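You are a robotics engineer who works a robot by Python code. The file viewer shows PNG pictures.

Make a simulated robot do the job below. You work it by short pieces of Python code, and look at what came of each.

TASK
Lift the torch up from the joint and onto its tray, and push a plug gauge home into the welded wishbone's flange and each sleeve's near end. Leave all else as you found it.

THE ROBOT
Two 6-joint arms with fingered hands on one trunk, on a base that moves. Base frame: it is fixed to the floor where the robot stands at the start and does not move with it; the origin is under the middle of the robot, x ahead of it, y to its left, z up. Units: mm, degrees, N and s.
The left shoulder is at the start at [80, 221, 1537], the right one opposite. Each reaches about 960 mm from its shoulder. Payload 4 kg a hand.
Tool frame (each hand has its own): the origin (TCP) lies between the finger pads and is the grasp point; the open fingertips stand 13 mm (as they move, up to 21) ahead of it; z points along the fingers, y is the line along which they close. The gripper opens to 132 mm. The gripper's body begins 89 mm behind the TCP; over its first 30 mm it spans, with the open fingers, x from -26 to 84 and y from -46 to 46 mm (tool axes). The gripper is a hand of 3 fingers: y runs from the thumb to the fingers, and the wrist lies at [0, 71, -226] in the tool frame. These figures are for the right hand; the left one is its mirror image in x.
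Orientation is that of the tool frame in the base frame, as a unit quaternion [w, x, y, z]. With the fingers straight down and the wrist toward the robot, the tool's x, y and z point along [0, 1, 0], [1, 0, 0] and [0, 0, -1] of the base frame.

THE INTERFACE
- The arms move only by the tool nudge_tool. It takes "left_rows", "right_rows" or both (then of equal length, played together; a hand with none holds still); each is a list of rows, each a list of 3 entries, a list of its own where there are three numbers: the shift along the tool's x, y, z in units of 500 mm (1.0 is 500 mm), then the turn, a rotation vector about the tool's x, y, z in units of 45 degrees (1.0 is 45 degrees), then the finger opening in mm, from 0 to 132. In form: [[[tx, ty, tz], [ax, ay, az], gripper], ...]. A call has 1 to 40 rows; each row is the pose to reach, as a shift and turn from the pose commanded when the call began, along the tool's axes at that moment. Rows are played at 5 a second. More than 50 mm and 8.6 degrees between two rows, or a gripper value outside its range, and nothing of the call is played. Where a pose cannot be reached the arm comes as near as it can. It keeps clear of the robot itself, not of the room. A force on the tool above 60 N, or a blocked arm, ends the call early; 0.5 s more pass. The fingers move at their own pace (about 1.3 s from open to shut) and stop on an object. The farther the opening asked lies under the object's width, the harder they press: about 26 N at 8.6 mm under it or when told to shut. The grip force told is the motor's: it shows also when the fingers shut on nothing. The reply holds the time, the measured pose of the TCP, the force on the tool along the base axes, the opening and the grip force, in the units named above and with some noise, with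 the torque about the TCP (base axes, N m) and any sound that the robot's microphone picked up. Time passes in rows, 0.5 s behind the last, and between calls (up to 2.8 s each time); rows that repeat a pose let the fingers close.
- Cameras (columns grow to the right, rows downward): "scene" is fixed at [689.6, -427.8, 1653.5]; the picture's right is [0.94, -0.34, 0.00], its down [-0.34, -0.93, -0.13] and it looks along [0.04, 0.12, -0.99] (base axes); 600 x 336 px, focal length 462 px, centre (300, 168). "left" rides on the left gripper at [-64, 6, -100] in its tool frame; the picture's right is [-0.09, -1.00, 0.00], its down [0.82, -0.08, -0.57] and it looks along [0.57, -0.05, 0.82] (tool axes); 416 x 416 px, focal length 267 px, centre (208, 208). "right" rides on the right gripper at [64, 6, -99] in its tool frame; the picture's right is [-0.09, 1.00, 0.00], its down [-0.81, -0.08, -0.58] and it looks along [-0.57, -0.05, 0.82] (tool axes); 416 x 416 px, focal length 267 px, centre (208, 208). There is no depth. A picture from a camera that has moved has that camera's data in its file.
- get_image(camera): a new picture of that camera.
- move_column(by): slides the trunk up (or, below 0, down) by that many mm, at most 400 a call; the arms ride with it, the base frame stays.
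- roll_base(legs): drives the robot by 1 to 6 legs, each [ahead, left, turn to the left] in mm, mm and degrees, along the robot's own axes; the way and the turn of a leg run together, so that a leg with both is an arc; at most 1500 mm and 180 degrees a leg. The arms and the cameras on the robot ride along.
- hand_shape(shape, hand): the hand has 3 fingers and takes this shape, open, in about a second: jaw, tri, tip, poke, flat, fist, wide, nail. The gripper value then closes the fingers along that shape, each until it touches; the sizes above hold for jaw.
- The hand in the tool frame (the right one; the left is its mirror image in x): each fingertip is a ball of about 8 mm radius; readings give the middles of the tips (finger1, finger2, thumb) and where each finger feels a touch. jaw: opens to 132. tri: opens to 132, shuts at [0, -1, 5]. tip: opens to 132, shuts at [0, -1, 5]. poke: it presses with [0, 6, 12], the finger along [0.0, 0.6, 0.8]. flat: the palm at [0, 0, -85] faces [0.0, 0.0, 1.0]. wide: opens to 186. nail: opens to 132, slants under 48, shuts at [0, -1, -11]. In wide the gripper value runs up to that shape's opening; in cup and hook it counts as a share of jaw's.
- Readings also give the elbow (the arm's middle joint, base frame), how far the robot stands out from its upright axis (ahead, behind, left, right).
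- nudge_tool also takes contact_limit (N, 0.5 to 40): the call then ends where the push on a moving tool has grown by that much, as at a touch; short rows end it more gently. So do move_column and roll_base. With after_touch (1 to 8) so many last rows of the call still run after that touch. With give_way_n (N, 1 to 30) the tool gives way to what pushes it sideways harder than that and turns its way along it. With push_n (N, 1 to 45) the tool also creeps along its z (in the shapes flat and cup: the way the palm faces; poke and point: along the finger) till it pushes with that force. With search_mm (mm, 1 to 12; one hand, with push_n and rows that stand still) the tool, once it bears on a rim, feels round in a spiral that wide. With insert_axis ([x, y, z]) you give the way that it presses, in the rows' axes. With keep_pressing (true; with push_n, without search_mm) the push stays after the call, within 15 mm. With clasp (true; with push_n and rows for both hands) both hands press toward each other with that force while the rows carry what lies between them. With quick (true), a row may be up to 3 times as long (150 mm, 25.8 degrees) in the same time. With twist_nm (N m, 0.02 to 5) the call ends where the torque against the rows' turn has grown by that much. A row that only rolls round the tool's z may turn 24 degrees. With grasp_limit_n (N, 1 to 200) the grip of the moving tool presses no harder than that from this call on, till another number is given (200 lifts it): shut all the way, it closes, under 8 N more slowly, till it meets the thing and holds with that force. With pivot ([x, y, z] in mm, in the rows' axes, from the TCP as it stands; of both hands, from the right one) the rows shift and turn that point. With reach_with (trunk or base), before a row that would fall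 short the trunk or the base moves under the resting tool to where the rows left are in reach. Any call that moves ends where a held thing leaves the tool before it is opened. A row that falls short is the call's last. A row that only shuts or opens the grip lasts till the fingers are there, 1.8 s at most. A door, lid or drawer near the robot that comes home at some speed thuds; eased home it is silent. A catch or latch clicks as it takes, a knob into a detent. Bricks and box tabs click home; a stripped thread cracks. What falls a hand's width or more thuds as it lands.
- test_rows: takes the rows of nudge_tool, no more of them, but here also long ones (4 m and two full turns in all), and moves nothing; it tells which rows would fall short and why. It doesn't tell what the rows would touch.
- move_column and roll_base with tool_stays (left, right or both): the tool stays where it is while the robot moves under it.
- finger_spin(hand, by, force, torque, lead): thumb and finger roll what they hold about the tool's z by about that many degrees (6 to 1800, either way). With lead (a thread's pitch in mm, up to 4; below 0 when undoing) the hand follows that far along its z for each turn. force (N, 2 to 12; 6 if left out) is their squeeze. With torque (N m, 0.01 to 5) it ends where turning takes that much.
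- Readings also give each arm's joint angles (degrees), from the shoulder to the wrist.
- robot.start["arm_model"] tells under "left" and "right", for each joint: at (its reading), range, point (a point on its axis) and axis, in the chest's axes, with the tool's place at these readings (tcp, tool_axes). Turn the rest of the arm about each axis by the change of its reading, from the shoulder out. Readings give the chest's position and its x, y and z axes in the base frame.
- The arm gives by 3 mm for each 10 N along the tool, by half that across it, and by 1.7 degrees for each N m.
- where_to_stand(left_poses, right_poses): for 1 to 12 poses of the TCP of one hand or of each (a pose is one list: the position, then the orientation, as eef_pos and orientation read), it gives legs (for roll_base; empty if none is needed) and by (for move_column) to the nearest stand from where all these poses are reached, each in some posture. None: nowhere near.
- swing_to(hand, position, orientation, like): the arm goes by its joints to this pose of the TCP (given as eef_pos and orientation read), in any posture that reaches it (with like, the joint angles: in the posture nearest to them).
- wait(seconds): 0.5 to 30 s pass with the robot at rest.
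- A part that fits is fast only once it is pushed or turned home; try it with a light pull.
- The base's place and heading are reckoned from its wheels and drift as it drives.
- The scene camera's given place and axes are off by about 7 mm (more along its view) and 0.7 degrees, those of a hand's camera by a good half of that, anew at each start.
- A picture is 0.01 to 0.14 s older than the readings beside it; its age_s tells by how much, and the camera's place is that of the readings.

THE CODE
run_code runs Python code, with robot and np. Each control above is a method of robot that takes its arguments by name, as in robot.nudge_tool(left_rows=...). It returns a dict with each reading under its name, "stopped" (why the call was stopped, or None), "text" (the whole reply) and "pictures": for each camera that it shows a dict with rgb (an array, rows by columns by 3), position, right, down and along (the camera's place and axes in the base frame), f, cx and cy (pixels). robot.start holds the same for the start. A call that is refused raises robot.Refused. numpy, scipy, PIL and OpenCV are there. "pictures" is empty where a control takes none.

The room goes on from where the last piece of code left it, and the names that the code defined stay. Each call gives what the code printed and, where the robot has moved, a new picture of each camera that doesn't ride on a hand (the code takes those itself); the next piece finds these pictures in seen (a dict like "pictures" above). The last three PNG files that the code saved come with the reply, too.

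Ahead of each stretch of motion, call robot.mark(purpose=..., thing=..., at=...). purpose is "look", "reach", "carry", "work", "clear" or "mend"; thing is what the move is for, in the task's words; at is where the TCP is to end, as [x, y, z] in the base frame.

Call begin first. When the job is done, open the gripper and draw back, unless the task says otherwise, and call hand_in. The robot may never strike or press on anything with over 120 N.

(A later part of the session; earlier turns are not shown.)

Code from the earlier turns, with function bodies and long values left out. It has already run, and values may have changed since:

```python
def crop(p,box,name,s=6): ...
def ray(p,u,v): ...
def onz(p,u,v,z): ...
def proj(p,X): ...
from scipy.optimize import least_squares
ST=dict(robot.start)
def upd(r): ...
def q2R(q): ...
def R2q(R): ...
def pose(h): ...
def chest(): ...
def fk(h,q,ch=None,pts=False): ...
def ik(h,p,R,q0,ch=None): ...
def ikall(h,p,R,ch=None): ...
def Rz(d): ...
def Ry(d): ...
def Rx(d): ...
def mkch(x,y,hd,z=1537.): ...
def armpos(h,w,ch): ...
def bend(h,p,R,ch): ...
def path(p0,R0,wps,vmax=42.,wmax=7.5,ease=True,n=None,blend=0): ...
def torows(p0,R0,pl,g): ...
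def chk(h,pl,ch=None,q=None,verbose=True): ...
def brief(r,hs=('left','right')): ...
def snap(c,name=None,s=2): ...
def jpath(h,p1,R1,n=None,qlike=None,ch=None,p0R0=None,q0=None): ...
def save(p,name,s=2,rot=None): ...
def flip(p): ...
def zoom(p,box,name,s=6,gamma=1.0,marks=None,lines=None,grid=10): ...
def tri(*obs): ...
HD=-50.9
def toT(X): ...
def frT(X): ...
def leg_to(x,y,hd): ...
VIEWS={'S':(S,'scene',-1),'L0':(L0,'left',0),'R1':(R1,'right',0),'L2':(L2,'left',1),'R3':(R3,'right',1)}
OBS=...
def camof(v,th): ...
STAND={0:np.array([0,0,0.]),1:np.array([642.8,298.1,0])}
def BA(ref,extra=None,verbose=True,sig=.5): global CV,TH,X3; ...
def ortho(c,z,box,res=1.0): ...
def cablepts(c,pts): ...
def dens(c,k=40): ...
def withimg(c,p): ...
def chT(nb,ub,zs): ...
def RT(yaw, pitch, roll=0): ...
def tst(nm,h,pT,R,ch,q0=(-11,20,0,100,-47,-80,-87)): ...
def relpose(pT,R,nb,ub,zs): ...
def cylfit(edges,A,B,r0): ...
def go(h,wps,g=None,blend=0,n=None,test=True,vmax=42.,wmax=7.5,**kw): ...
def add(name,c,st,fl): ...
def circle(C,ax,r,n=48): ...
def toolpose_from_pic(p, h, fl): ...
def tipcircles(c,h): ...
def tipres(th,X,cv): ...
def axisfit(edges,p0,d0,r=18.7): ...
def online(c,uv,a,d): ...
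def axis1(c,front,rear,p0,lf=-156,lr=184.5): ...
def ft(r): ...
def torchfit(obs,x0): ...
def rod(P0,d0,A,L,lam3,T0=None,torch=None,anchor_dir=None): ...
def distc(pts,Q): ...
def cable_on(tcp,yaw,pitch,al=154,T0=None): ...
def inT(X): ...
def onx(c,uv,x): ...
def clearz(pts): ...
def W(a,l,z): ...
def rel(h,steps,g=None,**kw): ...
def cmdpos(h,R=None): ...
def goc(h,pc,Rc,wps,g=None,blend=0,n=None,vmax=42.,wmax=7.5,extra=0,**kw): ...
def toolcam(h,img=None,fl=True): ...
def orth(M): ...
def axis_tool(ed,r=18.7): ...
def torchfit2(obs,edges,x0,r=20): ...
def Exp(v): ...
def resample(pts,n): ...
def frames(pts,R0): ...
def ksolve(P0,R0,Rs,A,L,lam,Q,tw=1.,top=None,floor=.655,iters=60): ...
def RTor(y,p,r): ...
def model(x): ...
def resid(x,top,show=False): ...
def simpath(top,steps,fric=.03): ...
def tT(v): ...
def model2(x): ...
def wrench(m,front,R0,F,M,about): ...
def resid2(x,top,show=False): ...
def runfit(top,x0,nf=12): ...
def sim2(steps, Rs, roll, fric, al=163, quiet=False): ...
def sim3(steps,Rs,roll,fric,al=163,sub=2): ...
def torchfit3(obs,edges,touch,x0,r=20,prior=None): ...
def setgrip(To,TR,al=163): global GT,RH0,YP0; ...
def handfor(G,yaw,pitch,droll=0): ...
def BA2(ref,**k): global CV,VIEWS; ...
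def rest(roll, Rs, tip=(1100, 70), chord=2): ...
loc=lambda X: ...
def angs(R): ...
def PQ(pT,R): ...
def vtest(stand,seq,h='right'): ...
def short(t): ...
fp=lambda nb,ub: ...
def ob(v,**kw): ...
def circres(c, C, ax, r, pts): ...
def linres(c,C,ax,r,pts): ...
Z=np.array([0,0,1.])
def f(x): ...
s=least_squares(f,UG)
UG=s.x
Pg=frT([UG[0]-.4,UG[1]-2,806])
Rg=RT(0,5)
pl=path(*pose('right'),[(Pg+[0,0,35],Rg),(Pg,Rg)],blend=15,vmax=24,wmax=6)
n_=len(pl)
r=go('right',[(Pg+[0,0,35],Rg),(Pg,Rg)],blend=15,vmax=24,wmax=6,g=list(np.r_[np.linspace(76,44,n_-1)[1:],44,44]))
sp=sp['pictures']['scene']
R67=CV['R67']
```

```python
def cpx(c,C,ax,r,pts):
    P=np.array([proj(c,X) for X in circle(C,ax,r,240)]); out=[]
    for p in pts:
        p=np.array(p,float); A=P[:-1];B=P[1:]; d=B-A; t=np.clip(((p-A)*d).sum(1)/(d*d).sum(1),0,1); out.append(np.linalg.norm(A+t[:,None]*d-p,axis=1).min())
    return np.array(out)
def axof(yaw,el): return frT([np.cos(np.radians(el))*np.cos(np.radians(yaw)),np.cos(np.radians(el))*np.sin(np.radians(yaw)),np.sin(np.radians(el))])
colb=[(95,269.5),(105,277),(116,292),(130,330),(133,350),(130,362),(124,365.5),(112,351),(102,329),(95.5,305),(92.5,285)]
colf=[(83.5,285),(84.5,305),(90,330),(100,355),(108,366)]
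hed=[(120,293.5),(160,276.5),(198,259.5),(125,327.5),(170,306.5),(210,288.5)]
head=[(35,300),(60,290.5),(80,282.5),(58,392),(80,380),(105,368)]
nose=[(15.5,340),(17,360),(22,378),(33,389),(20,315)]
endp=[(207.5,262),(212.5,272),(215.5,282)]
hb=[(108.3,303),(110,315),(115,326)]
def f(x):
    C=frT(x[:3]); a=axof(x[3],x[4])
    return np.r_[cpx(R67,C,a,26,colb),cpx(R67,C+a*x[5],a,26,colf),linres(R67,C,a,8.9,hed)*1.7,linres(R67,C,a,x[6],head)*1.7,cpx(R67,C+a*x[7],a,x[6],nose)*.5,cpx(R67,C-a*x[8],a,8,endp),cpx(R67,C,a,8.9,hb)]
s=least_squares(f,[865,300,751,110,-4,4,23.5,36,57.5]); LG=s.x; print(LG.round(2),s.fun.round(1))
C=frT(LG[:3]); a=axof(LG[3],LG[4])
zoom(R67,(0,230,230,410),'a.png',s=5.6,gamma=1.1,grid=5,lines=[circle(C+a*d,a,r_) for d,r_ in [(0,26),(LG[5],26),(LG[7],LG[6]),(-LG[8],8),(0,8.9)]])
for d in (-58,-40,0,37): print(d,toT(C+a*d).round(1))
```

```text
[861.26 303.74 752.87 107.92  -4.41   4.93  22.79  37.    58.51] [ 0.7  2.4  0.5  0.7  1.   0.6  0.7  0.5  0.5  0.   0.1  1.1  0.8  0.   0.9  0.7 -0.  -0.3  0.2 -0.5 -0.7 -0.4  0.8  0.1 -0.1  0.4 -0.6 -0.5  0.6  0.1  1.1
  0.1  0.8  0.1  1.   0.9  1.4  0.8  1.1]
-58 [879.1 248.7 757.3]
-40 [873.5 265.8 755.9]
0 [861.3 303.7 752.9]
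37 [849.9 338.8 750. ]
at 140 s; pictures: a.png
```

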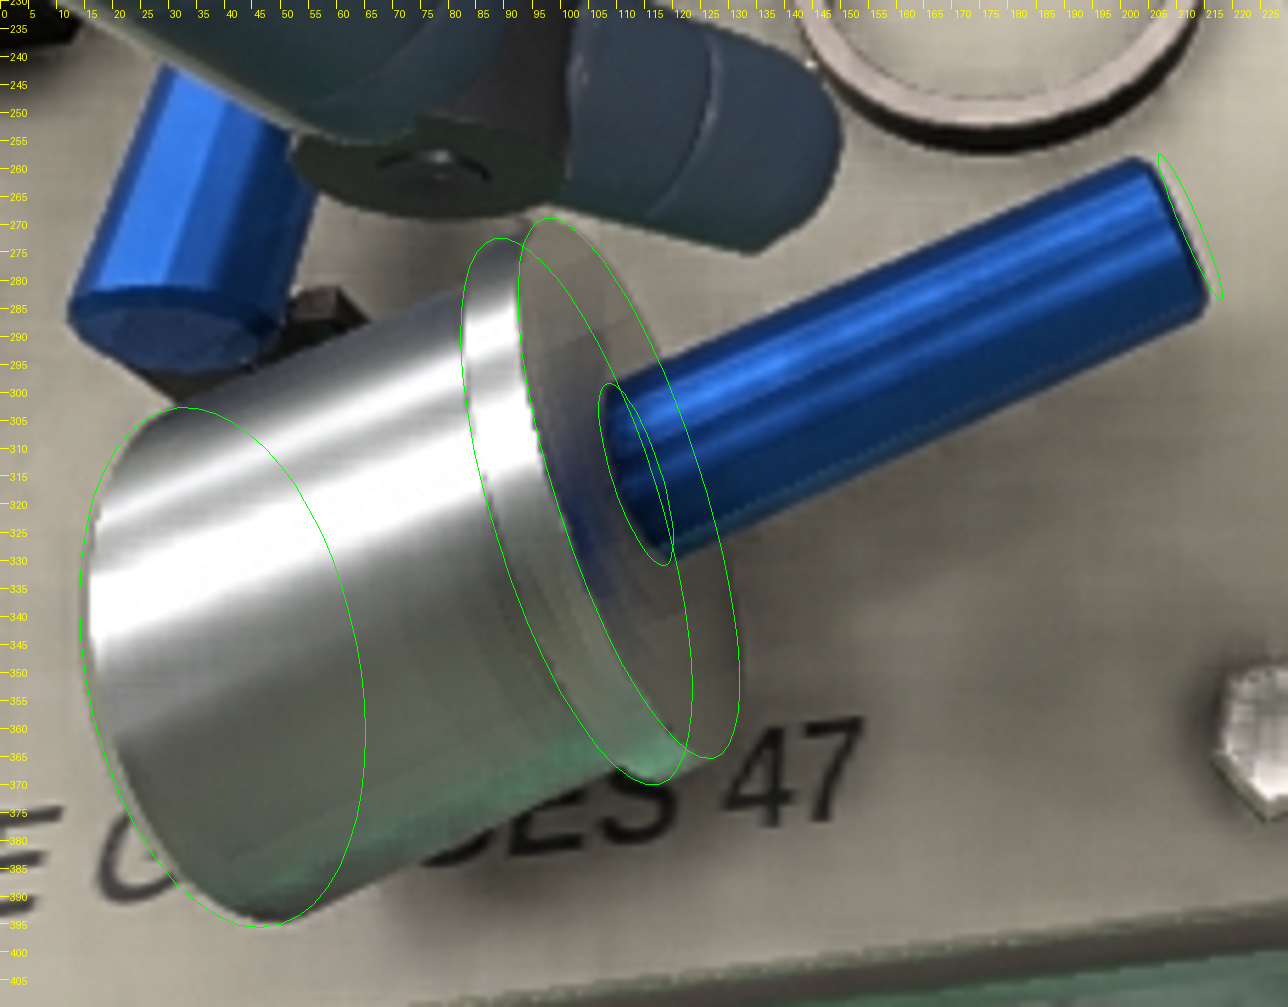

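```python
Gp=C-39*a; print(toT(Gp).round(1))
base=toT(np.array([*ST['robot x, y, heading'][:2],0]))
for zs in (1349,1400,1440):
    c_=chT(base[0],base[1],zs); print('--',zs)
    for p_,ro in [(0,0),(0,8),(-10,0)]:
        for dz in (4.5,50,95):
            tst(str((p_,ro,dz)),'right',toT(Gp)+[0,0,dz],RT(LG[3]-180,p_,ro),c_)
```

```text
[873.2 266.7 755.9]
-- 1349
(0, 0, 4.5) [  11.   -7.    0.   99.  -20. -115.  -36.] err 78 elbow [556. 339. 973.]
(0, 0, 50) [  12.  -11.    0.  108.  -22. -115.  -40.] err 106 elbow [533. 344. 974.]
(0, 0, 95) [  14.  -14.    0.  116.  -23. -115.  -43.] err 131 elbow [513. 350. 976.]
(0, 8, 4.5) [  12.  -10.    0.  104.  -17. -115.  -35.] err 50 elbow [540. 343. 973.]
(0, 8, 50) [  13.  -13.    0.  112.  -17. -115.  -38.] err 77 elbow [521. 348. 975.]
(0, 8, 95) [  14.  -15.    0.  120.  -18. -115.  -41.] err 103 elbow [503. 353. 978.]
(-10, 0, 4.5) [  16.   -4.    0.   94.  -15. -115.  -43.] err 91 elbow [574. 335. 973.]
(-10, 0, 50) [  17.   -8.    0.  103.  -16. -115.  -46.] err 120 elbow [548. 343. 973.]
(-10, 0, 95) [  18.  -12.    0.  112.  -17. -115.  -49.] err 148 elbow [524. 351. 975.]
-- 1400
(0, 0, 4.5) [   9.   -3.    0.   88.  -19. -115.  -32.] err 45 elbow [ 584.  334. 1024.]
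(0, 0, 50) [  11.   -7.    0.   98.  -20. -115.  -36.] err 75 elbow [ 559.  339. 1024.]
(0, 0, 95) [  12.  -10.    0.  106.  -21. -115.  -39.] err 102 elbow [ 536.  344. 1025.]
(0, 8, 4.5) [  10.   -6.    0.   95.  -16. -115.  -32.] err 18 elbow [ 564.  338. 1024.]
(0, 8, 50) [  12.   -9.    0.  103.  -17. -115.  -35.] err 47 elbow [ 543.  342. 1024.]
(0, 8, 95) [  13.  -12.    0.  111.  -17. -115.  -38.] err 74 elbow [ 523.  347. 1026.]
(-10, 0, 4.5) [  14.    1.    0.   83.  -15. -115.  -40.] err 55 elbow [ 605.  327. 1026.]
(-10, 0, 50) [  16.   -4.    0.   93.  -15. -115.  -43.] err 87 elbow [ 577.  334. 1024.]
(-10, 0, 95) [  17.   -8.    0.  102.  -16. -115.  -46.] err 117 elbow [ 551.  342. 1024.]
-- 1440
(0, 0, 4.5) [   8.    0.    0.   81.  -18. -115.  -29.] err 16 elbow [ 605.  332. 1066.]
(0, 0, 50) [   9.   -3.    0.   89.  -19. -115.  -33.] err 48 elbow [ 581.  335. 1064.]
(0, 0, 95) [  11.   -7.    0.   99.  -20. -115.  -36.] err 78 elbow [ 556.  339. 1064.]
(0, 8, 4.5) [  10.   -4.    0.   88.  -15. -113.  -30.] err 0 elbow [ 578.  335. 1064.]
(0, 8, 50) [  11.   -6.    0.   96.  -16. -115.  -33.] err 21 elbow [ 561.  338. 1064.]
(0, 8, 95) [  12.   -9.    0.  104.  -17. -115.  -35.] err 50 elbow [ 541.  343. 1064.]
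(-10, 0, 4.5) [  13.    4.    0.   75.  -14. -115.  -37.] err 24 elbow [ 626.  323. 1069.]
(-10, 0, 50) [  15.    0.    0.   84.  -15. -115.  -40.] err 59 elbow [ 601.  328. 1066.]
(-10, 0, 95) [  16.   -4.    0.   94.  -15. -115.  -43.] err 91 elbow [ 574.  335. 1064.]
at 140 s; pictures: none, as the robot has not moved
```

```python
yg=LG[3]-180; gT=toT(Gp)
for st in [(485,760,1400),(485,850,1400),(520,900,1400),(560,920,1380),(580,960,1380),(600,1000,1360)]:
    c_=chT(*st); print('--',st)
    q0_=(50,0,0,100,-30,-90,-70)
    tst('grip','right',gT+[0,0,4.5],RT(yg,0),c_,q0_); tst('lift','right',gT+[0,0,80],RT(yg,0),c_,q0_)
    tst('fl hi','right',[1145,915,820],RT(0,18),c_);tst('fl','right',[1145,915,730],RT(0,18),c_)
    off=np.array([st[0]-base[0],st[1]-base[1],st[2]-1349])
    print(short(vtest(st,[(toT(pose('right')[0])+off+[30,-100,0],RT(-25,10)),(gT+[0,0,70],RT(yg,0)),(gT+[0,0,4.5],RT(yg,0)),(gT+[0,0,80],RT(yg,0)),([950,450,870],RT(-35,10)),([1100,800,850],RT(0,18)),([1145,915,820],RT(0,18)),([1145,915,730],RT(0,18))])))
```

```text
-- (485, 760, 1400)
grip       [  34.   11.    0.   76.  -33. -111.  -57.] err 0 elbow [ 659.  478. 1041.]
lift       [  35.    9.    0.   88.  -35. -115.  -65.] err 31 elbow [ 646.  484. 1037.]
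fl hi      [-41.  55.   0.  12. -40. -82. -32.] err 40 elbow [ 815.  756. 1218.]
fl         [-40.  49.   0.  12. -40. -74. -28.] err 81 elbow [ 800.  740. 1184.]
right hand would fall short: row 2, 3, 4, 5, 6, 7, 8 (row 2: joint 5 at its end (1 is at the shoulder); short by 29.0 mm and 14.0 degrees; the last pose is in reach with 
-- (485, 850, 1400)
grip       [  42.   21.    0.   61.  -35. -103.  -62.] err 0 elbow [ 693.  514. 1066.]
lift       [  42.   20.    0.   76.  -38. -114.  -71.] err 0 elbow [ 686.  520. 1061.]
fl hi      [-35.  54.   0.  12. -42. -82. -36.] err 0 elbow [ 832.  816. 1209.]
fl         [-34.  47.   0.  12. -43. -73. -31.] err 43 elbow [ 814.  800. 1174.]
right hand would fall short: row 8 (row 8: the arm is stretched; short by 88.0 mm and 0.0 degrees; the last pose is in reach with the trunk moved by -100.0 mm; with reach
-- (520, 900, 1400)
grip       [ 49.  24.   0.  58. -37. -98. -67.] err 0 elbow [ 722.  540. 1073.]
lift       [  49.   22.    0.   74.  -39. -109.  -76.] err 0 elbow [ 715.  548. 1067.]
fl hi      [-33.  31.   0.  54. -42. -95. -51.] err 0 elbow [ 791.  803. 1100.]
fl         [-33.  45.   0.  12. -44. -74. -32.] err 4 elbow [ 847.  839. 1163.]
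right hand would fall short: row 8 (row 8: the arm is stretched; short by 5.0 mm and 0.0 degrees; the last pose is in reach with the trunk moved by -100.0 mm; with reach_
-- (560, 920, 1380)
grip       [ 54.  21.   0.  65. -38. -99. -74.] err 0 elbow [ 741.  563. 1045.]
lift       [  54.   20.    0.   79.  -40. -109.  -82.] err 0 elbow [ 738.  566. 1042.]
fl hi      [ -33.   22.    0.   72.  -43. -102.  -56.] err 0 elbow [ 788.  797. 1048.]
fl         [-33.  25.   0.  52. -42. -89. -45.] err 0 elbow [ 804.  807. 1058.]
every row is in reach
-- (580, 960, 1380)
grip       [ 58.  25.   0.  59. -39. -94. -76.] err 0 elbow [ 764.  575. 1058.]
lift       [  58.   24.    0.   73.  -40. -105.  -84.] err 0 elbow [ 760.  581. 1054.]
fl hi      [ -31.   16.    0.   81.  -43. -102.  -60.] err 0 elbow [ 779.  810. 1030.]
fl         [-31.  18.   0.  63. -42. -91. -49.] err 0 elbow [ 790.  816. 1035.]
every row is in reach
-- (600, 1000, 1360)
grip       [ 62.  30.   0.  55. -39. -92. -79.] err 0 elbow [ 783.  587. 1054.]
lift       [  62.   28.    0.   70.  -41. -103.  -88.] err 0 elbow [ 780.  593. 1049.]
fl hi      [ -28.   10.    0.   92.  -44. -104.  -66.] err 0 elbow [772. 827. 998.]
fl         [-28.  10.   0.  77. -43. -93. -56.] err 0 elbow [774. 828. 999.]
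every row is in reach
at 140 s; pictures: scene
```

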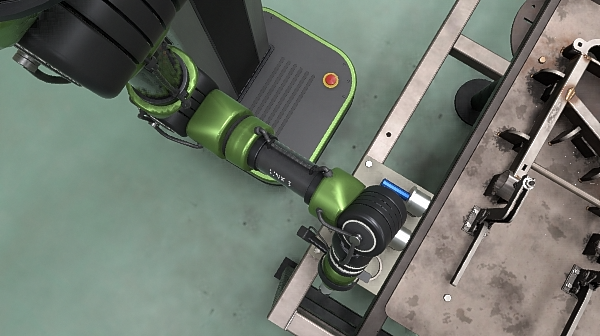

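```python
for st in [(620,960,1360),(660,940,1350),(690,920,1350),(690,950,1350),(660,980,1330)]:
    c_=chT(*st); print('--',st)
    q0_=(50,0,0,100,-30,-90,-70)
    tst('grip','right',gT+[0,0,4.5],RT(yg,0),c_,q0_); tst('lift','right',gT+[0,0,80],RT(yg,0),c_,q0_)
    tst('fl hi','right',[1145,915,820],RT(0,18),c_)
    tst('g1','right',[912,421,762],RT(0,20),c_,(60,-10,0,120,-10,-60,-140)); tst('g2','right',[912,345,762],RT(0,20),c_,(60,-10,0,120,-10,-60,-140));tst('s1','right',[1050,560,699],RT(0,20),c_);tst('s2','right',[1315,560,699],RT(0,20),c_)
    off=np.array([st[0]-base[0],st[1]-base[1],st[2]-1349]); pre=[(toT(pose('right')[0])+off+[30,-100,0],RT(-25,10))]
    print(short(vtest(st,pre+[(gT+[0,0,70],RT(yg,0)),(gT+[0,0,4.5],RT(yg,0)),(gT+[0,0,80],RT(yg,0)),([1000,450,870],RT(-35,10)),([1100,800,850],RT(0,18)),([1145,915,820],RT(0,18)),([1145,915,730],RT(0,18))])))
    print(short(vtest(st,pre+[([912,421,840],RT(0,20)),([912,421,762],RT(0,20)),([912,345,762],RT(0,20)),([912,345,840],RT(0,20)),([1020,560,760],RT(0,20)),([1020,560,699],RT(0,20)),([1250,560,860],RT(0,20)),([1315,560,699],RT(0,20))])))
```

```text
-- (620, 960, 1360)
grip       [ 62.  21.   0.  69. -40. -96. -82.] err 0 elbow [ 780.  591. 1024.]
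lift       [  62.   21.    0.   82.  -41. -106.  -91.] err 0 elbow [ 780.  591. 1024.]
fl hi      [ -33.   10.    0.   92.  -44. -108.  -62.] err 0 elbow [789. 798. 999.]
g1         [  62.  -15.    0.  109.   -6.  -50. -143.] err 0 elbow [672. 795. 989.]
g2         [  68.   -5.    0.   99.   -0.  -51. -150.] err 0 elbow [704. 734. 984.]
s1         [ 22. -12.   0.  96. -37. -56. -91.] err 0 elbow [661. 756. 986.]
s2         [ 11.  35.   0.  33. -48. -51. -68.] err 0 elbow [ 942.  691. 1075.]
every row is in reach
every row is in reach
-- (660, 940, 1350)
grip       [ 65.  15.   0.  80. -40. -98. -88.] err 0 elbow [796. 601. 998.]
lift       [  65.   15.    0.   91.  -42. -107.  -96.] err 0 elbow [ 799.  596. 1000.]
fl hi      [ -39.    7.    0.   97.  -45. -113.  -60.] err 0 elbow [809. 774. 984.]
g1         [  68.  -21.    0.  115.   -0.  -50. -150.] err 0 elbow [705. 810. 986.]
g2         [  73.  -10.    0.  106.    4.  -52. -157.] err 0 elbow [734. 745. 975.]
s1         [ 21. -19.   0. 103. -37. -57. -91.] err 0 elbow [659. 752. 984.]
s2         [ 10.  22.   0.  56. -43. -59. -76.] err 0 elbow [ 916.  689. 1019.]
every row is in reach
right hand would fall short: row 6, 7 (row 6: the arm would meet the robot's body; short by 67.0 mm and 0.0 degrees; another posture of the arm reaches the last pose; wit
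-- (690, 920, 1350)
grip       [ 68.  10.   0.  86. -40. -97. -91.] err 0 elbow [810. 607. 988.]
lift       [  68.   11.    0.   97.  -42. -107.  -99.] err 0 elbow [813. 600. 990.]
fl hi      [ -43.    5.    0.   99.  -44. -115.  -57.] err 7 elbow [825. 750. 981.]
g1         [  73.  -25.    0.  118.    5.  -49. -157.] err 0 elbow [735. 820. 995.]
g2         [  77.  -14.    0.  109.    8.  -53. -163.] err 0 elbow [760. 752. 977.]
s1         [ 19. -25.   0. 107. -39. -57. -87.] err 0 elbow [657. 739. 993.]
s2         [  8.  16.   0.  65. -42. -63. -77.] err 0 elbow [ 909.  679. 1001.]
right hand would fall short: row 7 (row 7: joint 5 at its end (1 is at the shoulder); short by 96.0 mm and 0.0 degrees; another posture of the arm reaches the last pose; 
right hand would fall short: row 2, 3, 4, 6, 7, 8, 9 (row 2: the arm would meet the robot's body; short by 73.0 mm and 8.0 degrees; another posture of the arm reaches the
-- (690, 950, 1350)
grip       [ 69.  14.   0.  80. -40. -95. -91.] err 0 elbow [817. 610. 997.]
lift       [  69.   15.    0.   92.  -42. -105.  -99.] err 0 elbow [819. 604. 999.]
fl hi      [ -40.    3.    0.  103.  -45. -115.  -60.] err 0 elbow [816. 767. 978.]
g1         [  75.  -21.    0.  115.    6.  -51. -160.] err 0 elbow [746. 824. 986.]
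g2         [  79.   -9.    0.  106.    9.  -53. -164.] err 0 elbow [767. 753. 974.]
s1         [ 26. -23.   0. 106. -35. -53. -95.] err 0 elbow [672. 779. 990.]
s2         [ 12.  17.   0.  64. -42. -60. -80.] err 0 elbow [ 914.  700. 1003.]
every row is in reach
right hand would fall short: row 6, 7, 8, 9 (row 6: the arm would meet the robot's body; short by 97.0 mm and 0.0 degrees; another posture of the arm reaches the last pos
-- (660, 980, 1330)
grip       [ 67.  21.   0.  74. -40. -97. -89.] err 0 elbow [807. 605. 994.]
lift       [  67.   22.    0.   85.  -42. -106.  -98.] err 0 elbow [809. 600. 997.]
fl hi      [ -34.    4.    0.  104.  -46. -113.  -67.] err 0 elbow [797. 798. 960.]
g1         [  71.  -15.    0.  114.    2.  -55. -154.] err 0 elbow [722. 816. 958.]
g2         [  75.   -4.    0.  103.    6.  -56. -159.] err 0 elbow [745. 747. 954.]
s1         [  29.  -17.    0.  105.  -32.  -55. -101.] err 0 elbow [676. 797. 961.]
s2         [ 15.  23.   0.  58. -41. -59. -82.] err 0 elbow [ 916.  714. 1001.]
every row is in reach
every row is in reach
at 140 s; pictures: scene
```

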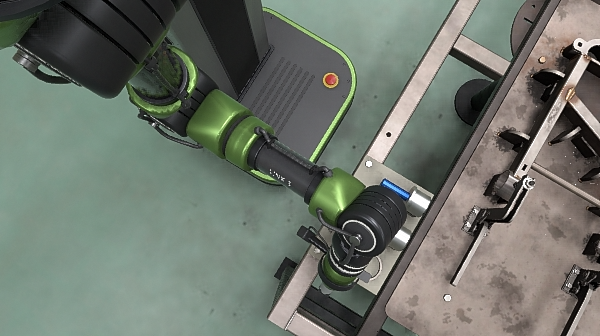

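```python
SB=np.array([630,985,1349.]); SA=np.array([base[0],base[1],1349.])
for y,p_,z_ in [(-20,20,850),(-30,22,845),(-35,25,845)]:
    P=np.array([873,262,z_]); print(y,p_,z_)
    seq=[]
    for s_ in np.linspace(0,1,11):
        st=SA+(SB-SA)*s_; seq.append((P-(st-SA),RT(y,p_)))
    print(short(vtest(SA,seq)))
    for s_ in (0,.3,.6,1): tst(str(s_),'right',P,RT(y,p_),chT(*(SA+(SB-SA)*s_)),(30,-10,0,110,-30,-90,-70))
st=SB; off=SB-SA; pre=[(toT(pose('right')[0])+off+[30,-100,0],RT(-25,10))]
print(short(vtest(st,pre+[(gT+[0,0,70],RT(yg,0)),(gT+[0,0,4.5],RT(yg,0)),(gT+[0,0,80],RT(yg,0)),([1000,450,880],RT(-35,10)),([1100,800,860],RT(0,18)),([1145,915,820],RT(0,15)),([1145,915,730],RT(0,15))])))
print(short(vtest(st,pre+[([912,421,840],RT(0,20)),([912,421,762],RT(0,20)),([912,345,762],RT(0,20)),([912,345,840],RT(0,20)),([1020,560,760],RT(0,20)),([1020,560,699],RT(0,20)),([1250,560,860],RT(0,20)),([1315,560,699],RT(0,20))])))
```

```text
-20 20 850
every row is in reach
0          [  -4.  -17.    0.  127.  -46. -105.  -74.] err 0 elbow [491. 333. 980.]
0.3        [ 27. -20.   0. 129. -37. -85. -95.] err 0 elbow [527. 508. 984.]
0.6        [  54.  -12.    0.  122.  -24.  -74. -118.] err 0 elbow [630. 625. 975.]
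1          [  75.    8.    0.  101.  -10.  -67. -137.] err 0 elbow [735. 678. 984.]
-30 22 845
every row is in reach
0          [  -6.  -15.    0.  124.  -48. -112.  -64.] err 0 elbow [501. 331. 978.]
0.3        [ 24. -19.   0. 127. -42. -91. -83.] err 0 elbow [527. 502. 983.]
0.6        [  51.  -12.    0.  122.  -31.  -76. -105.] err 0 elbow [626. 627. 975.]
1          [  73.    7.    0.  102.  -18.  -67. -124.] err 0 elbow [736. 687. 982.]
-35 25 845
every row is in reach
0          [  -8.  -15.    0.  124.  -49. -114.  -57.] err 0 elbow [502. 329. 978.]
0.3        [ 22. -20.   0. 127. -44. -93. -76.] err 0 elbow [522. 500. 984.]
0.6        [ 50. -13.   0. 122. -33. -77. -98.] err 0 elbow [620. 633. 976.]
1          [  72.    5.    0.  103.  -20.  -66. -117.] err 0 elbow [733. 696. 980.]
every row is in reach
every row is in reach
at 140 s; pictures: scene
```

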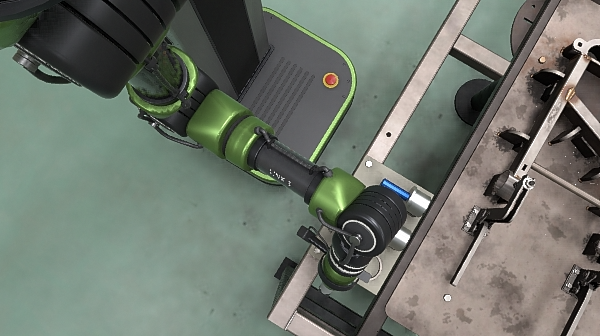

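```python
P=frT([873,262,850])
robot.mark(purpose='mend',thing='plug gauge',at=P.tolist())
r=go('right',[(frT([877,256,826]),RT(-3,7)),(P,RT(-18,15))],blend=10,vmax=14,wmax=6,g=44)
if r:
    tg=frT([SB[0],SB[1],0]); leg=leg_to(tg[0],tg[1],HD); print(leg)
    r=upd(robot.roll_base(legs=[leg],tool_stays='right')); brief(r); print(toT(pose('right')[0]).round(1),toT(np.array([*ST['robot x, y, heading'][:2],0])).round(1))
    STAND[6]=np.array([*ST['robot x, y, heading'][:2],0.])
    add('R69','right',6,True); add('L70','left',6,False)
    zoom(CV['R69'],(0,0,416,416),'a.png',s=2.6,gamma=1.1,grid=20,lines=[circle(C+a*d,a,r_) for d,r_ in [(0,26),(LG[5],26),(LG[7],LG[6]),(-LG[8],8),(0,8.9)]],marks=[X3[k] for k in ['gplate2','boltA','lever1','g2end','trayFL','trayFR']])
    zoom(CV['L70'],(0,0,416,416),'b.png',s=2.6,gamma=.8,grid=20)
```

```text
t 141.5 stopped: None
right [754.4, -511.4, 850.4] [0.107, 0.56, 0.818, -0.072] F [-0.3, 0.3, 0.6] T [-0.04, -0.02, -0.04] w 43.8 0.1 q [-2.0, -14.6, 0.0, 126.4, -44.8, -107.7, -80.6]
base [737.4, -23.2, -50.7] chest [738.7, -23.5, 1348.6]
  > right joints allow a turn about the tool's z of: [10.0, -90.0]
TCP in table frame [872.7 262.9 850.4] tips [[12.9, 28.3, 5.3], [-11.5, 30.1, 5.3], [-0.6, -31.0, 4.6]]
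[147.6811439498534, 427.1181735864619, -0.19999999999999574]
t 150.9 stopped: None
left [1760.6, -133.1, 1220.0] [0.003, -0.454, 0.829, -0.325] F [0.0, -0.5, 0.2] T [-0.02, 0.02, -0.02] w 131.9 0.1 q [12.8, 27.0, 0.0, 141.4, 4.3, -93.1, -163.4]
right [767.0, -513.6, 849.0] [0.106, 0.56, 0.819, -0.072] F [0.6, -0.8, 0.0] T [-0.01, -0.02, 0.0] w 43.8 0.0 q [72.8, 9.8, 0.0, 100.4, -12.7, -69.9, -139.5]
base [1173.0, 132.6, -50.7] chest [1172.9, 129.1, 1349.1]
[882.3 271.3 849. ] [636.9 993.9   0. ]
pic 69 right [ 739.5 -429.3  928.2] [ 0.23  -0.729 -0.644]
pic 70 left [1762.9  -29.6 1277.5] [-0.05  -0.892 -0.449]
at 151 s; pictures: scene, a.png, b.png
```

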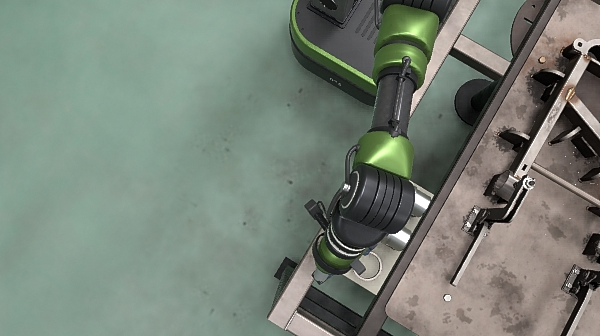

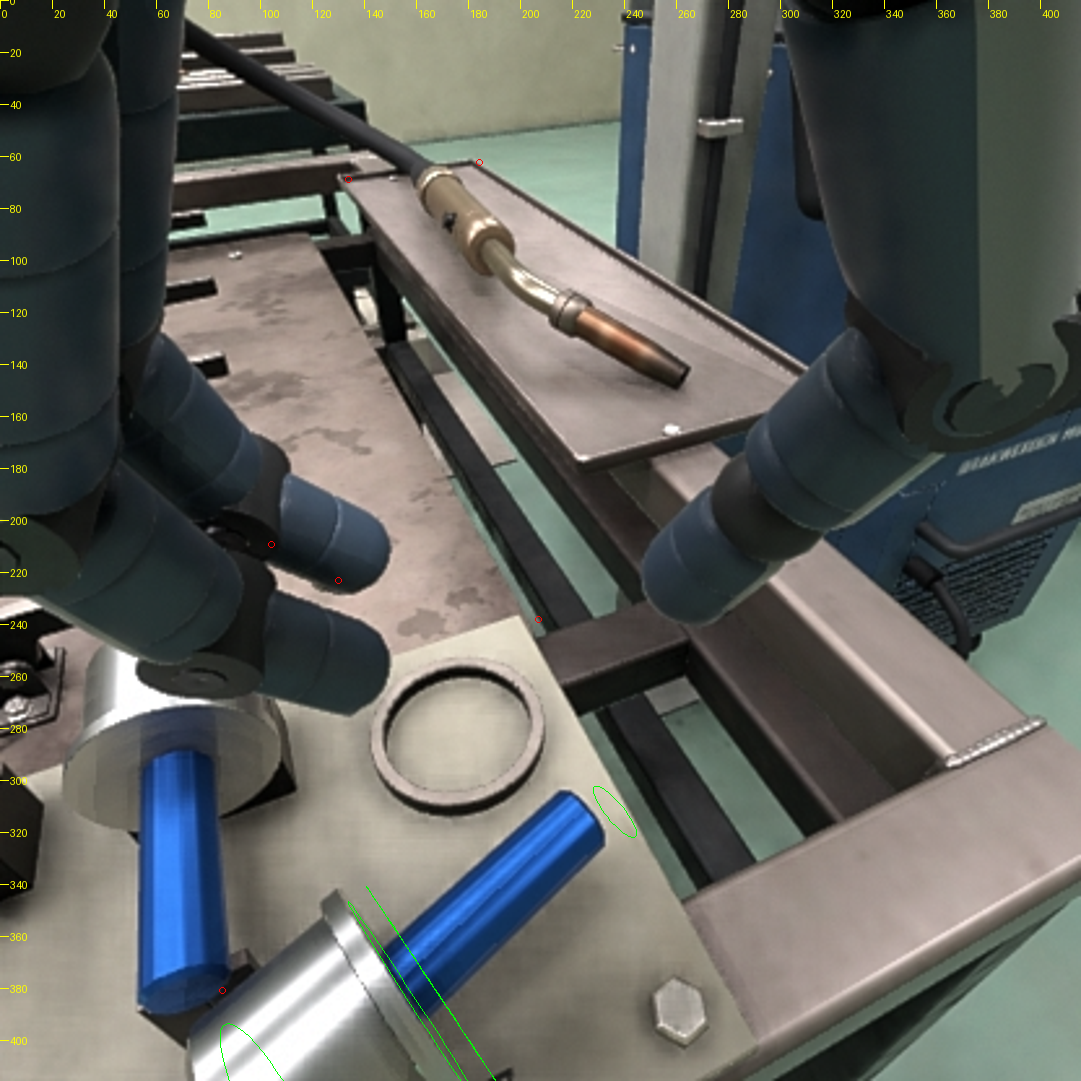

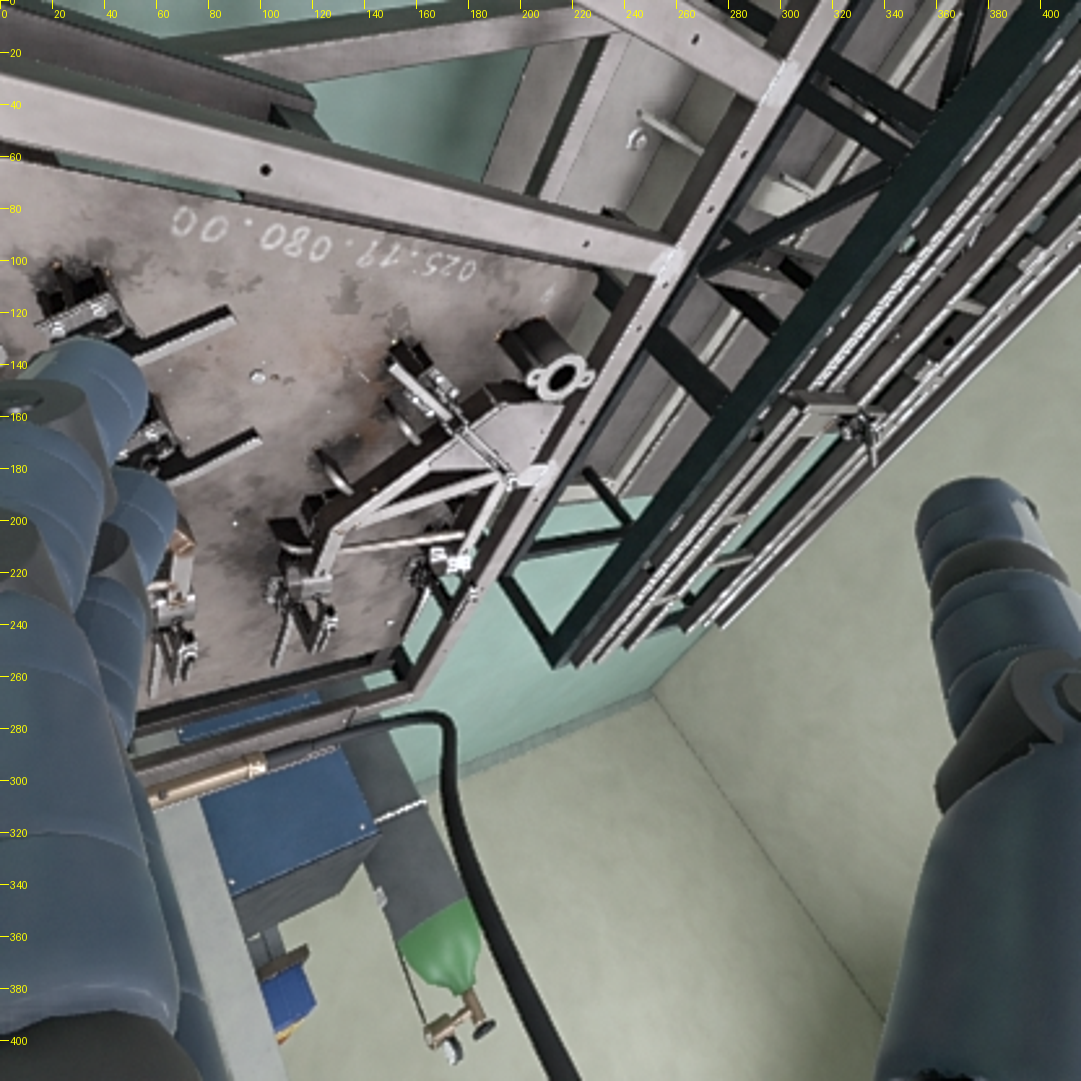

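```python
L70=CV['L70']; R69=CV['R69']
for k in X3:
    uv=proj(L70,X3[k])
    if 0<uv[0]<416 and 0<uv[1]<416: print(k,uv.round(1),end='; ')
zoom(L70,(0,50,240,280),'a.png',s=5,gamma=.9,grid=10,marks=[X3[k] for k in X3 if k not in('screw','relief','trigger','handle_back','handle_front','bend','nozzletip','cable1')])
zoom(R69,(40,225,300,416),'b.png',s=5,gamma=1.1,grid=10)
zoom(R69,(60,50,290,190),'c.png',s=5.5,gamma=1.0,grid=10)
```

```text
sl2 [ 57.5 233. ]; handle_back [139.4  98.6]; handle_front [ 54.5 158.7]; bend [ 24.9 179.1]; cable1 [193.4  66.9]; lever2 [ 57.6 269. ]; levL [ 88.1 125.1]; levM [ 98.4 170.3]; spinM [ 17.4 222.2]; hole_r1 [100.2  68.1]; screw [123.1 118.2]; dot1 [94.1 87.8]; relief [175.4  75.5]; trigger [ 84.5 149. ]; levF [149.4 143.2]; boltC [ 98.1 146.7]; hole_r3 [224.4  95.7]; lever3 [104.7 257.7]; boltD [149.  240.3]; trayFL [137.1 272.6]; trayFR [128.5 288.7]; trayBolt [131.4 278.4]; clamp2Top [ 71.7 253.6]; slot2 [ 67.3 230.4]; clamp3Top [126.2 244.3]; clamp4Top [180.7 231.4];
at 151 s; pictures: a.png, b.png, c.png
```

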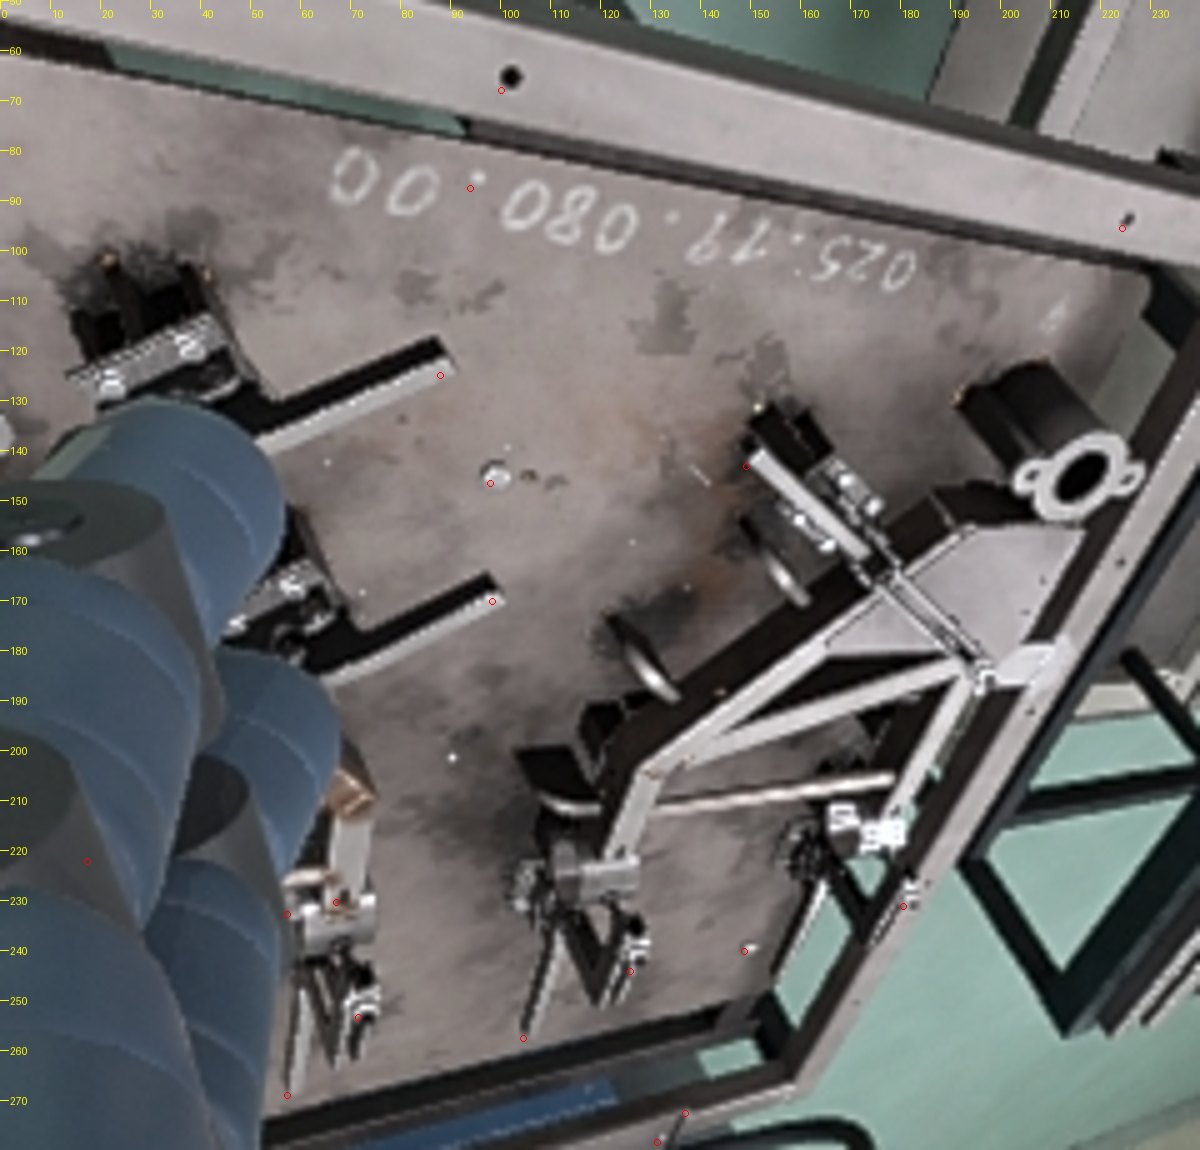

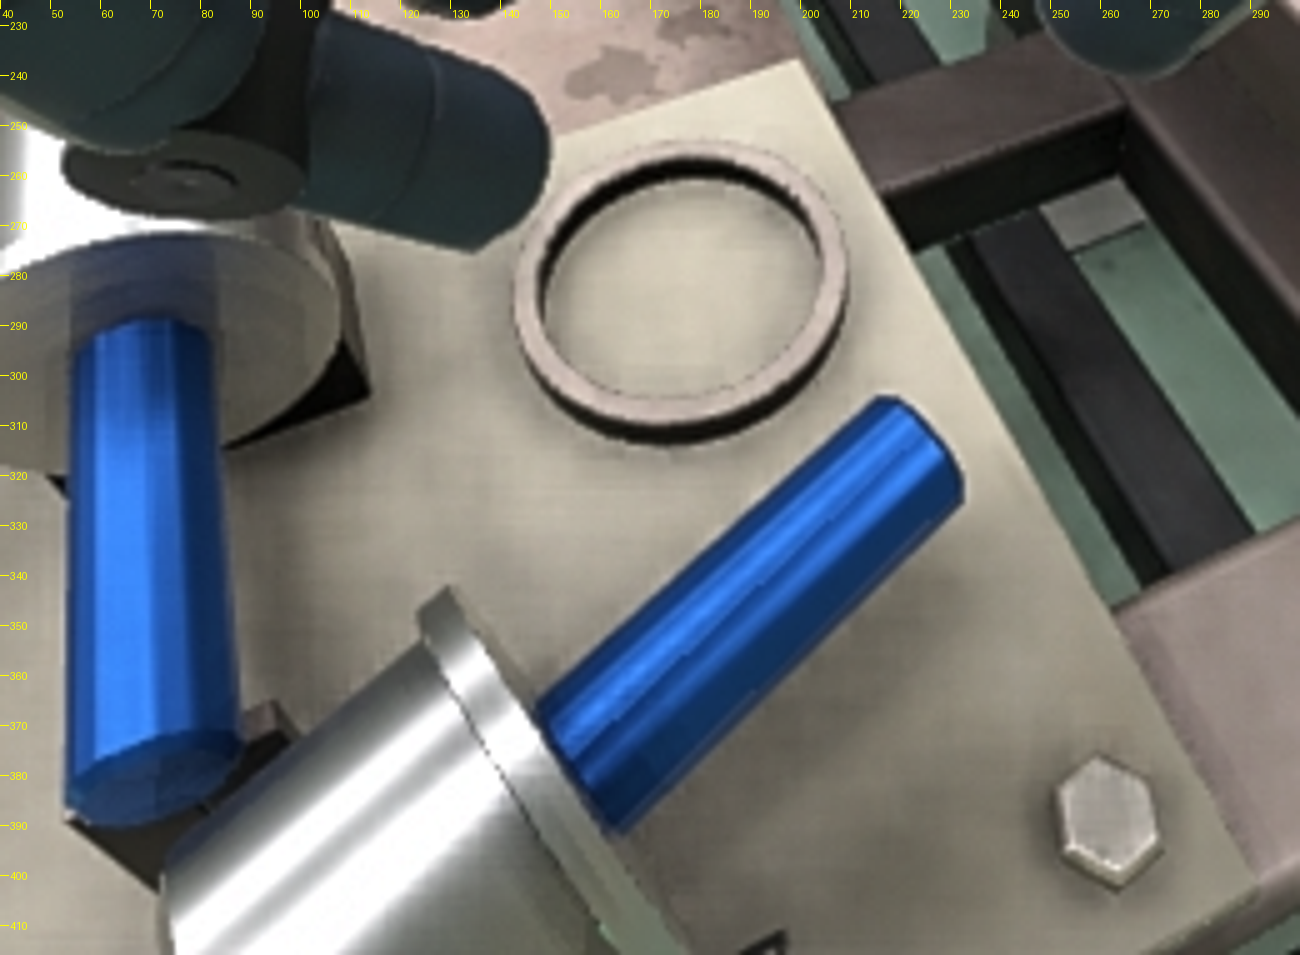

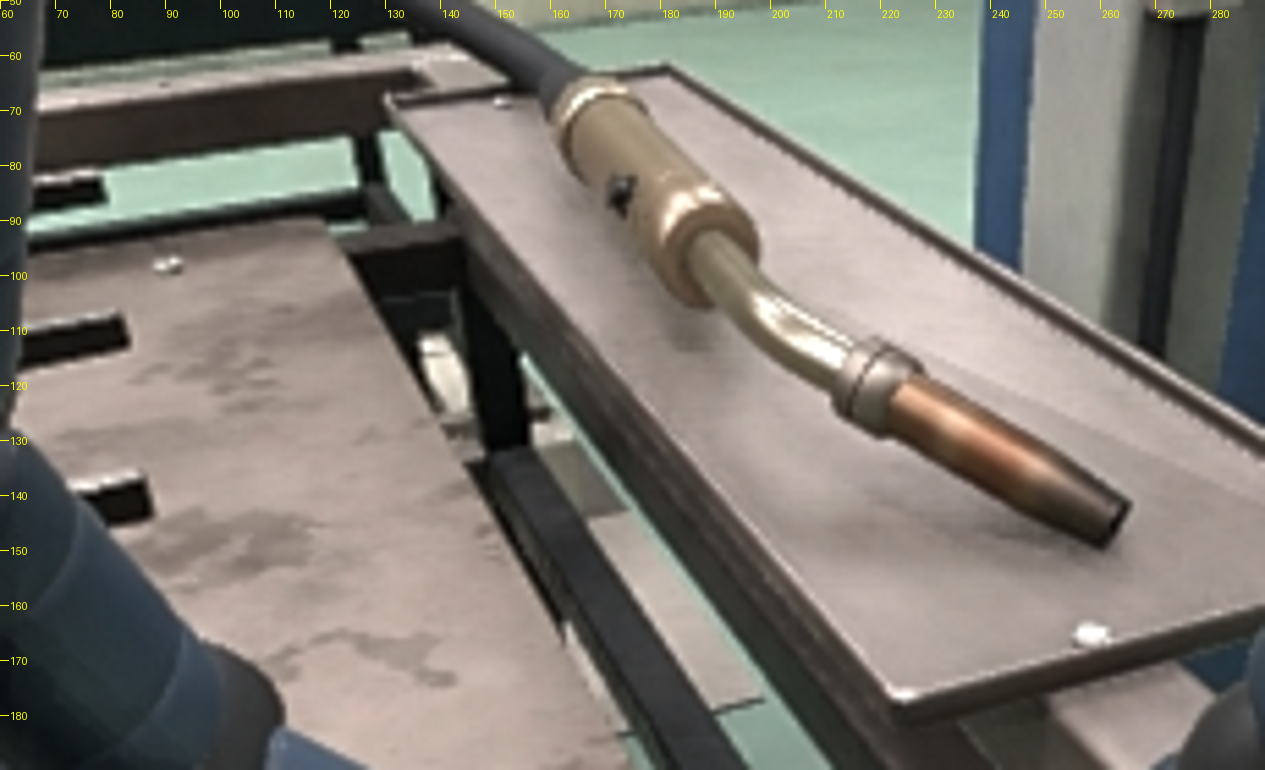

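```python
ob('R69',gplate2=(199.5,236.7),trayFL=(130.3,67.5),trayFR=(181.5,62),boltD=(90.5,97.6),trayBolt=(151.3,68.3),bolt2=(260.8,387.5),trayBolt2=(258.4,164.8),lever3=(82,107),lever2=(86,136.3))
ob('R67',gplate2=(221,184),bolt2=(228.7,359.7),trayBolt2=(319,117.8),boltA=(160,154.5),boltD=(163.3,19.3),lever1=(132.5,132.5))
ob('R62',trayBolt2=(303.3,344.3)); ob('S',bolt2=(317.7,250.2))
ob('L70',hole_r1=(102.2,65.3),hole_r3=(225.8,93.8),dot1=(95.5,85.3),boltC=(99.3,145.2),boltD=(150,239.6),levL=(89.5,123),levM=(99.5,169),levF=(150.7,141.3),clamp3Top=(127.3,242),clamp4Top=(182,229),lever3=(105.5,256.5))
for k in ['nozzletip','handle_back','handle_front','bend','cable1']: pass
BA2(6,verbose=False)
print({k:TH[k].round(2) for k in TH if k not in VIEWS})
for k in ['bolt2','trayBolt2','g1end','g2end','boltA','boltD','lever1','lever2','lever3','gplate2','slot','slot2','sl1','sl2','fh_near','fh_far','clampTop','clamp2Top','levL','hole_r1']:
    print('%-10s'%k,toT(X3[k]).round(1),{v:round(float(np.linalg.norm(proj(CV[v],X3[k])-uv)),1) for v,uv in OBS[k].items()})
R67=CV['R67'];R69=CV['R69']
hed2=[(150,364),(180,336),(212,306.5),(166,390),(200,356),(231,326)]
colf2=[(124,351),(131,363),(143,385),(157,406)]; colb2=[(130,343),(140,357),(150,374)]; head2=[(80,388),(100,371.5),(120,356)]; end2=[(222,306),(228,313),(232,320)]
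def f2(x):
    C=frT(x[:3]); a=axof(x[3],x[4])
    return np.r_[f(x),linres(R69,C,a,8.9,hed2)*1.5,cpx(R69,C+a*x[5],a,26,colf2),cpx(R69,C,a,26,colb2),linres(R69,C,a,x[6],head2)*1.5,cpx(R69,C-a*x[8],a,8,end2)]
x0=LG.copy(); x0[1]+=8; x0[8]=56
s=least_squares(f2,x0,loss='soft_l1'); LG=s.x; print(LG.round(2),s.fun.round(1))
C=frT(LG[:3]); a=axof(LG[3],LG[4]); Gp=C-39*a; print(toT(Gp).round(1))
zoom(R69,(40,225,300,416),'b.png',s=5,gamma=1.1,grid=10,lines=[circle(C+a*d,a,r_) for d,r_ in [(0,26),(LG[5],26),(LG[7],LG[6]),(-LG[8],8),(0,8.9),(-39,8.9)]])
```

```text
{'scene': array([-1.48,  9.8 ,  0.17, -1.11,  0.18,  0.39]), 'left': array([-0.91, -0.19,  2.85, -0.29,  0.05,  0.06]), 'right': array([-4.37,  2.78,  1.1 ,  0.28, -0.17,  0.19]), 'st0': array([17.46,  0.79,  0.76]), 'st1': array([ 7.1 ,  1.39, -0.11]), 'st2': array([1.63, 1.41, 0.05]), 'st3': array([3.93, 2.21, 0.12]), 'st4': array([4.38, 5.05, 0.07]), 'st5': array([4.78, 1.5 , 0.12])}
bolt2      [840.7 248.6 725. ] {'R69': 0.1, 'R67': 0.1, 'S': 0.1}
trayBolt2  [1078.3  106.1  725.8] {'R69': 0.2, 'R67': 0.1, 'R62': 0.0}
g1end      [878.7 426.1 761.8] {'S': 0.4, 'R1': 0.4}
g2end      [878.6 350.7 761.9] {'S': 0.5, 'R1': 0.4}
boltA      [1134.9  304.2  643.1] {'S': 0.1, 'R1': 0.3, 'R3': 0.1, 'L2': 0.1, 'R64': 0.5, 'R62': 0.1, 'R67': 0.1}
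boltD      [1787.8  304.6  643.2] {'L41': 0.2, 'L37': 0.2, 'R3': 0.4, 'L2': 0.1, 'R36': 0.1, 'L45': 0.1, 'R64': 0.2, 'R62': 0.6, 'L65': 0.2, 'R69': 0.2, 'R67': 0.1, 'L70': 0.3}
lever1     [1113.4  331.4  697.9] {'S': 0.7, 'R1': 0.4, 'L2': 0.5, 'R3': 0.3, 'R64': 0.1, 'R67': 0.3}
lever2     [1359.7  331.3  695.4] {'R1': 0.4, 'L2': 0.6, 'R3': 0.1, 'L41': 0.1, 'L37': 0.1, 'R38': 0.3, 'R64': 0.3, 'L65': 0.6, 'R69': 0.4}
lever3     [1541.8  328.6  693.9] {'L41': 0.3, 'L37': 0.4, 'R3': 0.2, 'L2': 0.7, 'R40': 0.3, 'L45': 0.4, 'R64': 0.8, 'L65': 0.1, 'R62': 0.4, 'R69': 0.7, 'L70': 0.2}
gplate2    [984.4 234.2 723.2] {'S': 0.1, 'R3': 0.6, 'R64': 0.2, 'R69': 0.3, 'R67': 0.1}
slot       [1111.7  607.8  725.6] {'S': 0.2, 'R1': 0.3, 'L2': 0.2, 'R3': 0.2, 'L65': 0.5}
slot2      [1357.1  607.5  725. ] {'L39': 0.1, 'L37': 0.6, 'R22': 0.2, 'L2': 1.0, 'L65': 0.1}
sl1        [1094.3  566.   698.9] {'R1': 0.6, 'L0': 0.5, 'L2': 0.2, 'R3': 0.3}
sl2        [1339.5  565.6  698.1] {'R1': 0.1, 'L2': 0.2, 'R3': 0.2}
fh_near    [1100.5  920.8  687.6] {'S': 0.3, 'R1': 0.5, 'L0': 0.5, 'L2': 0.3, 'R3': 0.5}
fh_far     [1193.2  917.5  685.6] {'L2': 0.3, 'R3': 0.3}
clampTop   [1113.7  565.4  790.5] {'S': 0.3, 'R1': 0.7, 'L2': 0.5, 'R3': 0.3}
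clamp2Top  [1357.5  568.9  787.8] {'L41': 0.7, 'L37': 0.2, 'L2': 1.6, 'R3': 1.7, 'L45': 0.2, 'L65': 0.8}
levL       [1344.9 1019.5  764.6] {'L2': 1.1, 'R3': 0.3, 'R1': 0.8, 'L4': 0.4, 'L6': 0.5, 'R7': 0.3, 'R9': 0.2, 'L70': 0.2}
hole_r1    [1366.3 1124.1  719. ] {'L2': 0.9, 'L6': 0.3, 'R7': 0.3, 'R22': 0.4, 'L70': 0.3}
[864.16 309.54 750.86 108.    -4.52   5.02  23.09  37.17  57.31] [ 0.8  2.5  0.5  0.7  1.1  0.2  1.3  0.7  0.6  0.   0.2  1.1  0.8  0.   1.   1.  -0.2 -0.4  0.1 -0.1 -0.4 -0.1  0.3 -0.3 -0.5  0.4 -0.6 -0.5  0.6  0.2  1.2
  0.   1.   0.2  0.5  0.1  1.4  0.8  1.  -1.  -0.2  0.4 -0.5 -1.  -0.8  0.1  0.7  0.4  0.1  0.6  0.9  0.2  0.9  0.8  0.1  0.1  0.4  0.7]
[876.2 272.6 753.9]
at 151 s; pictures: b.png
```

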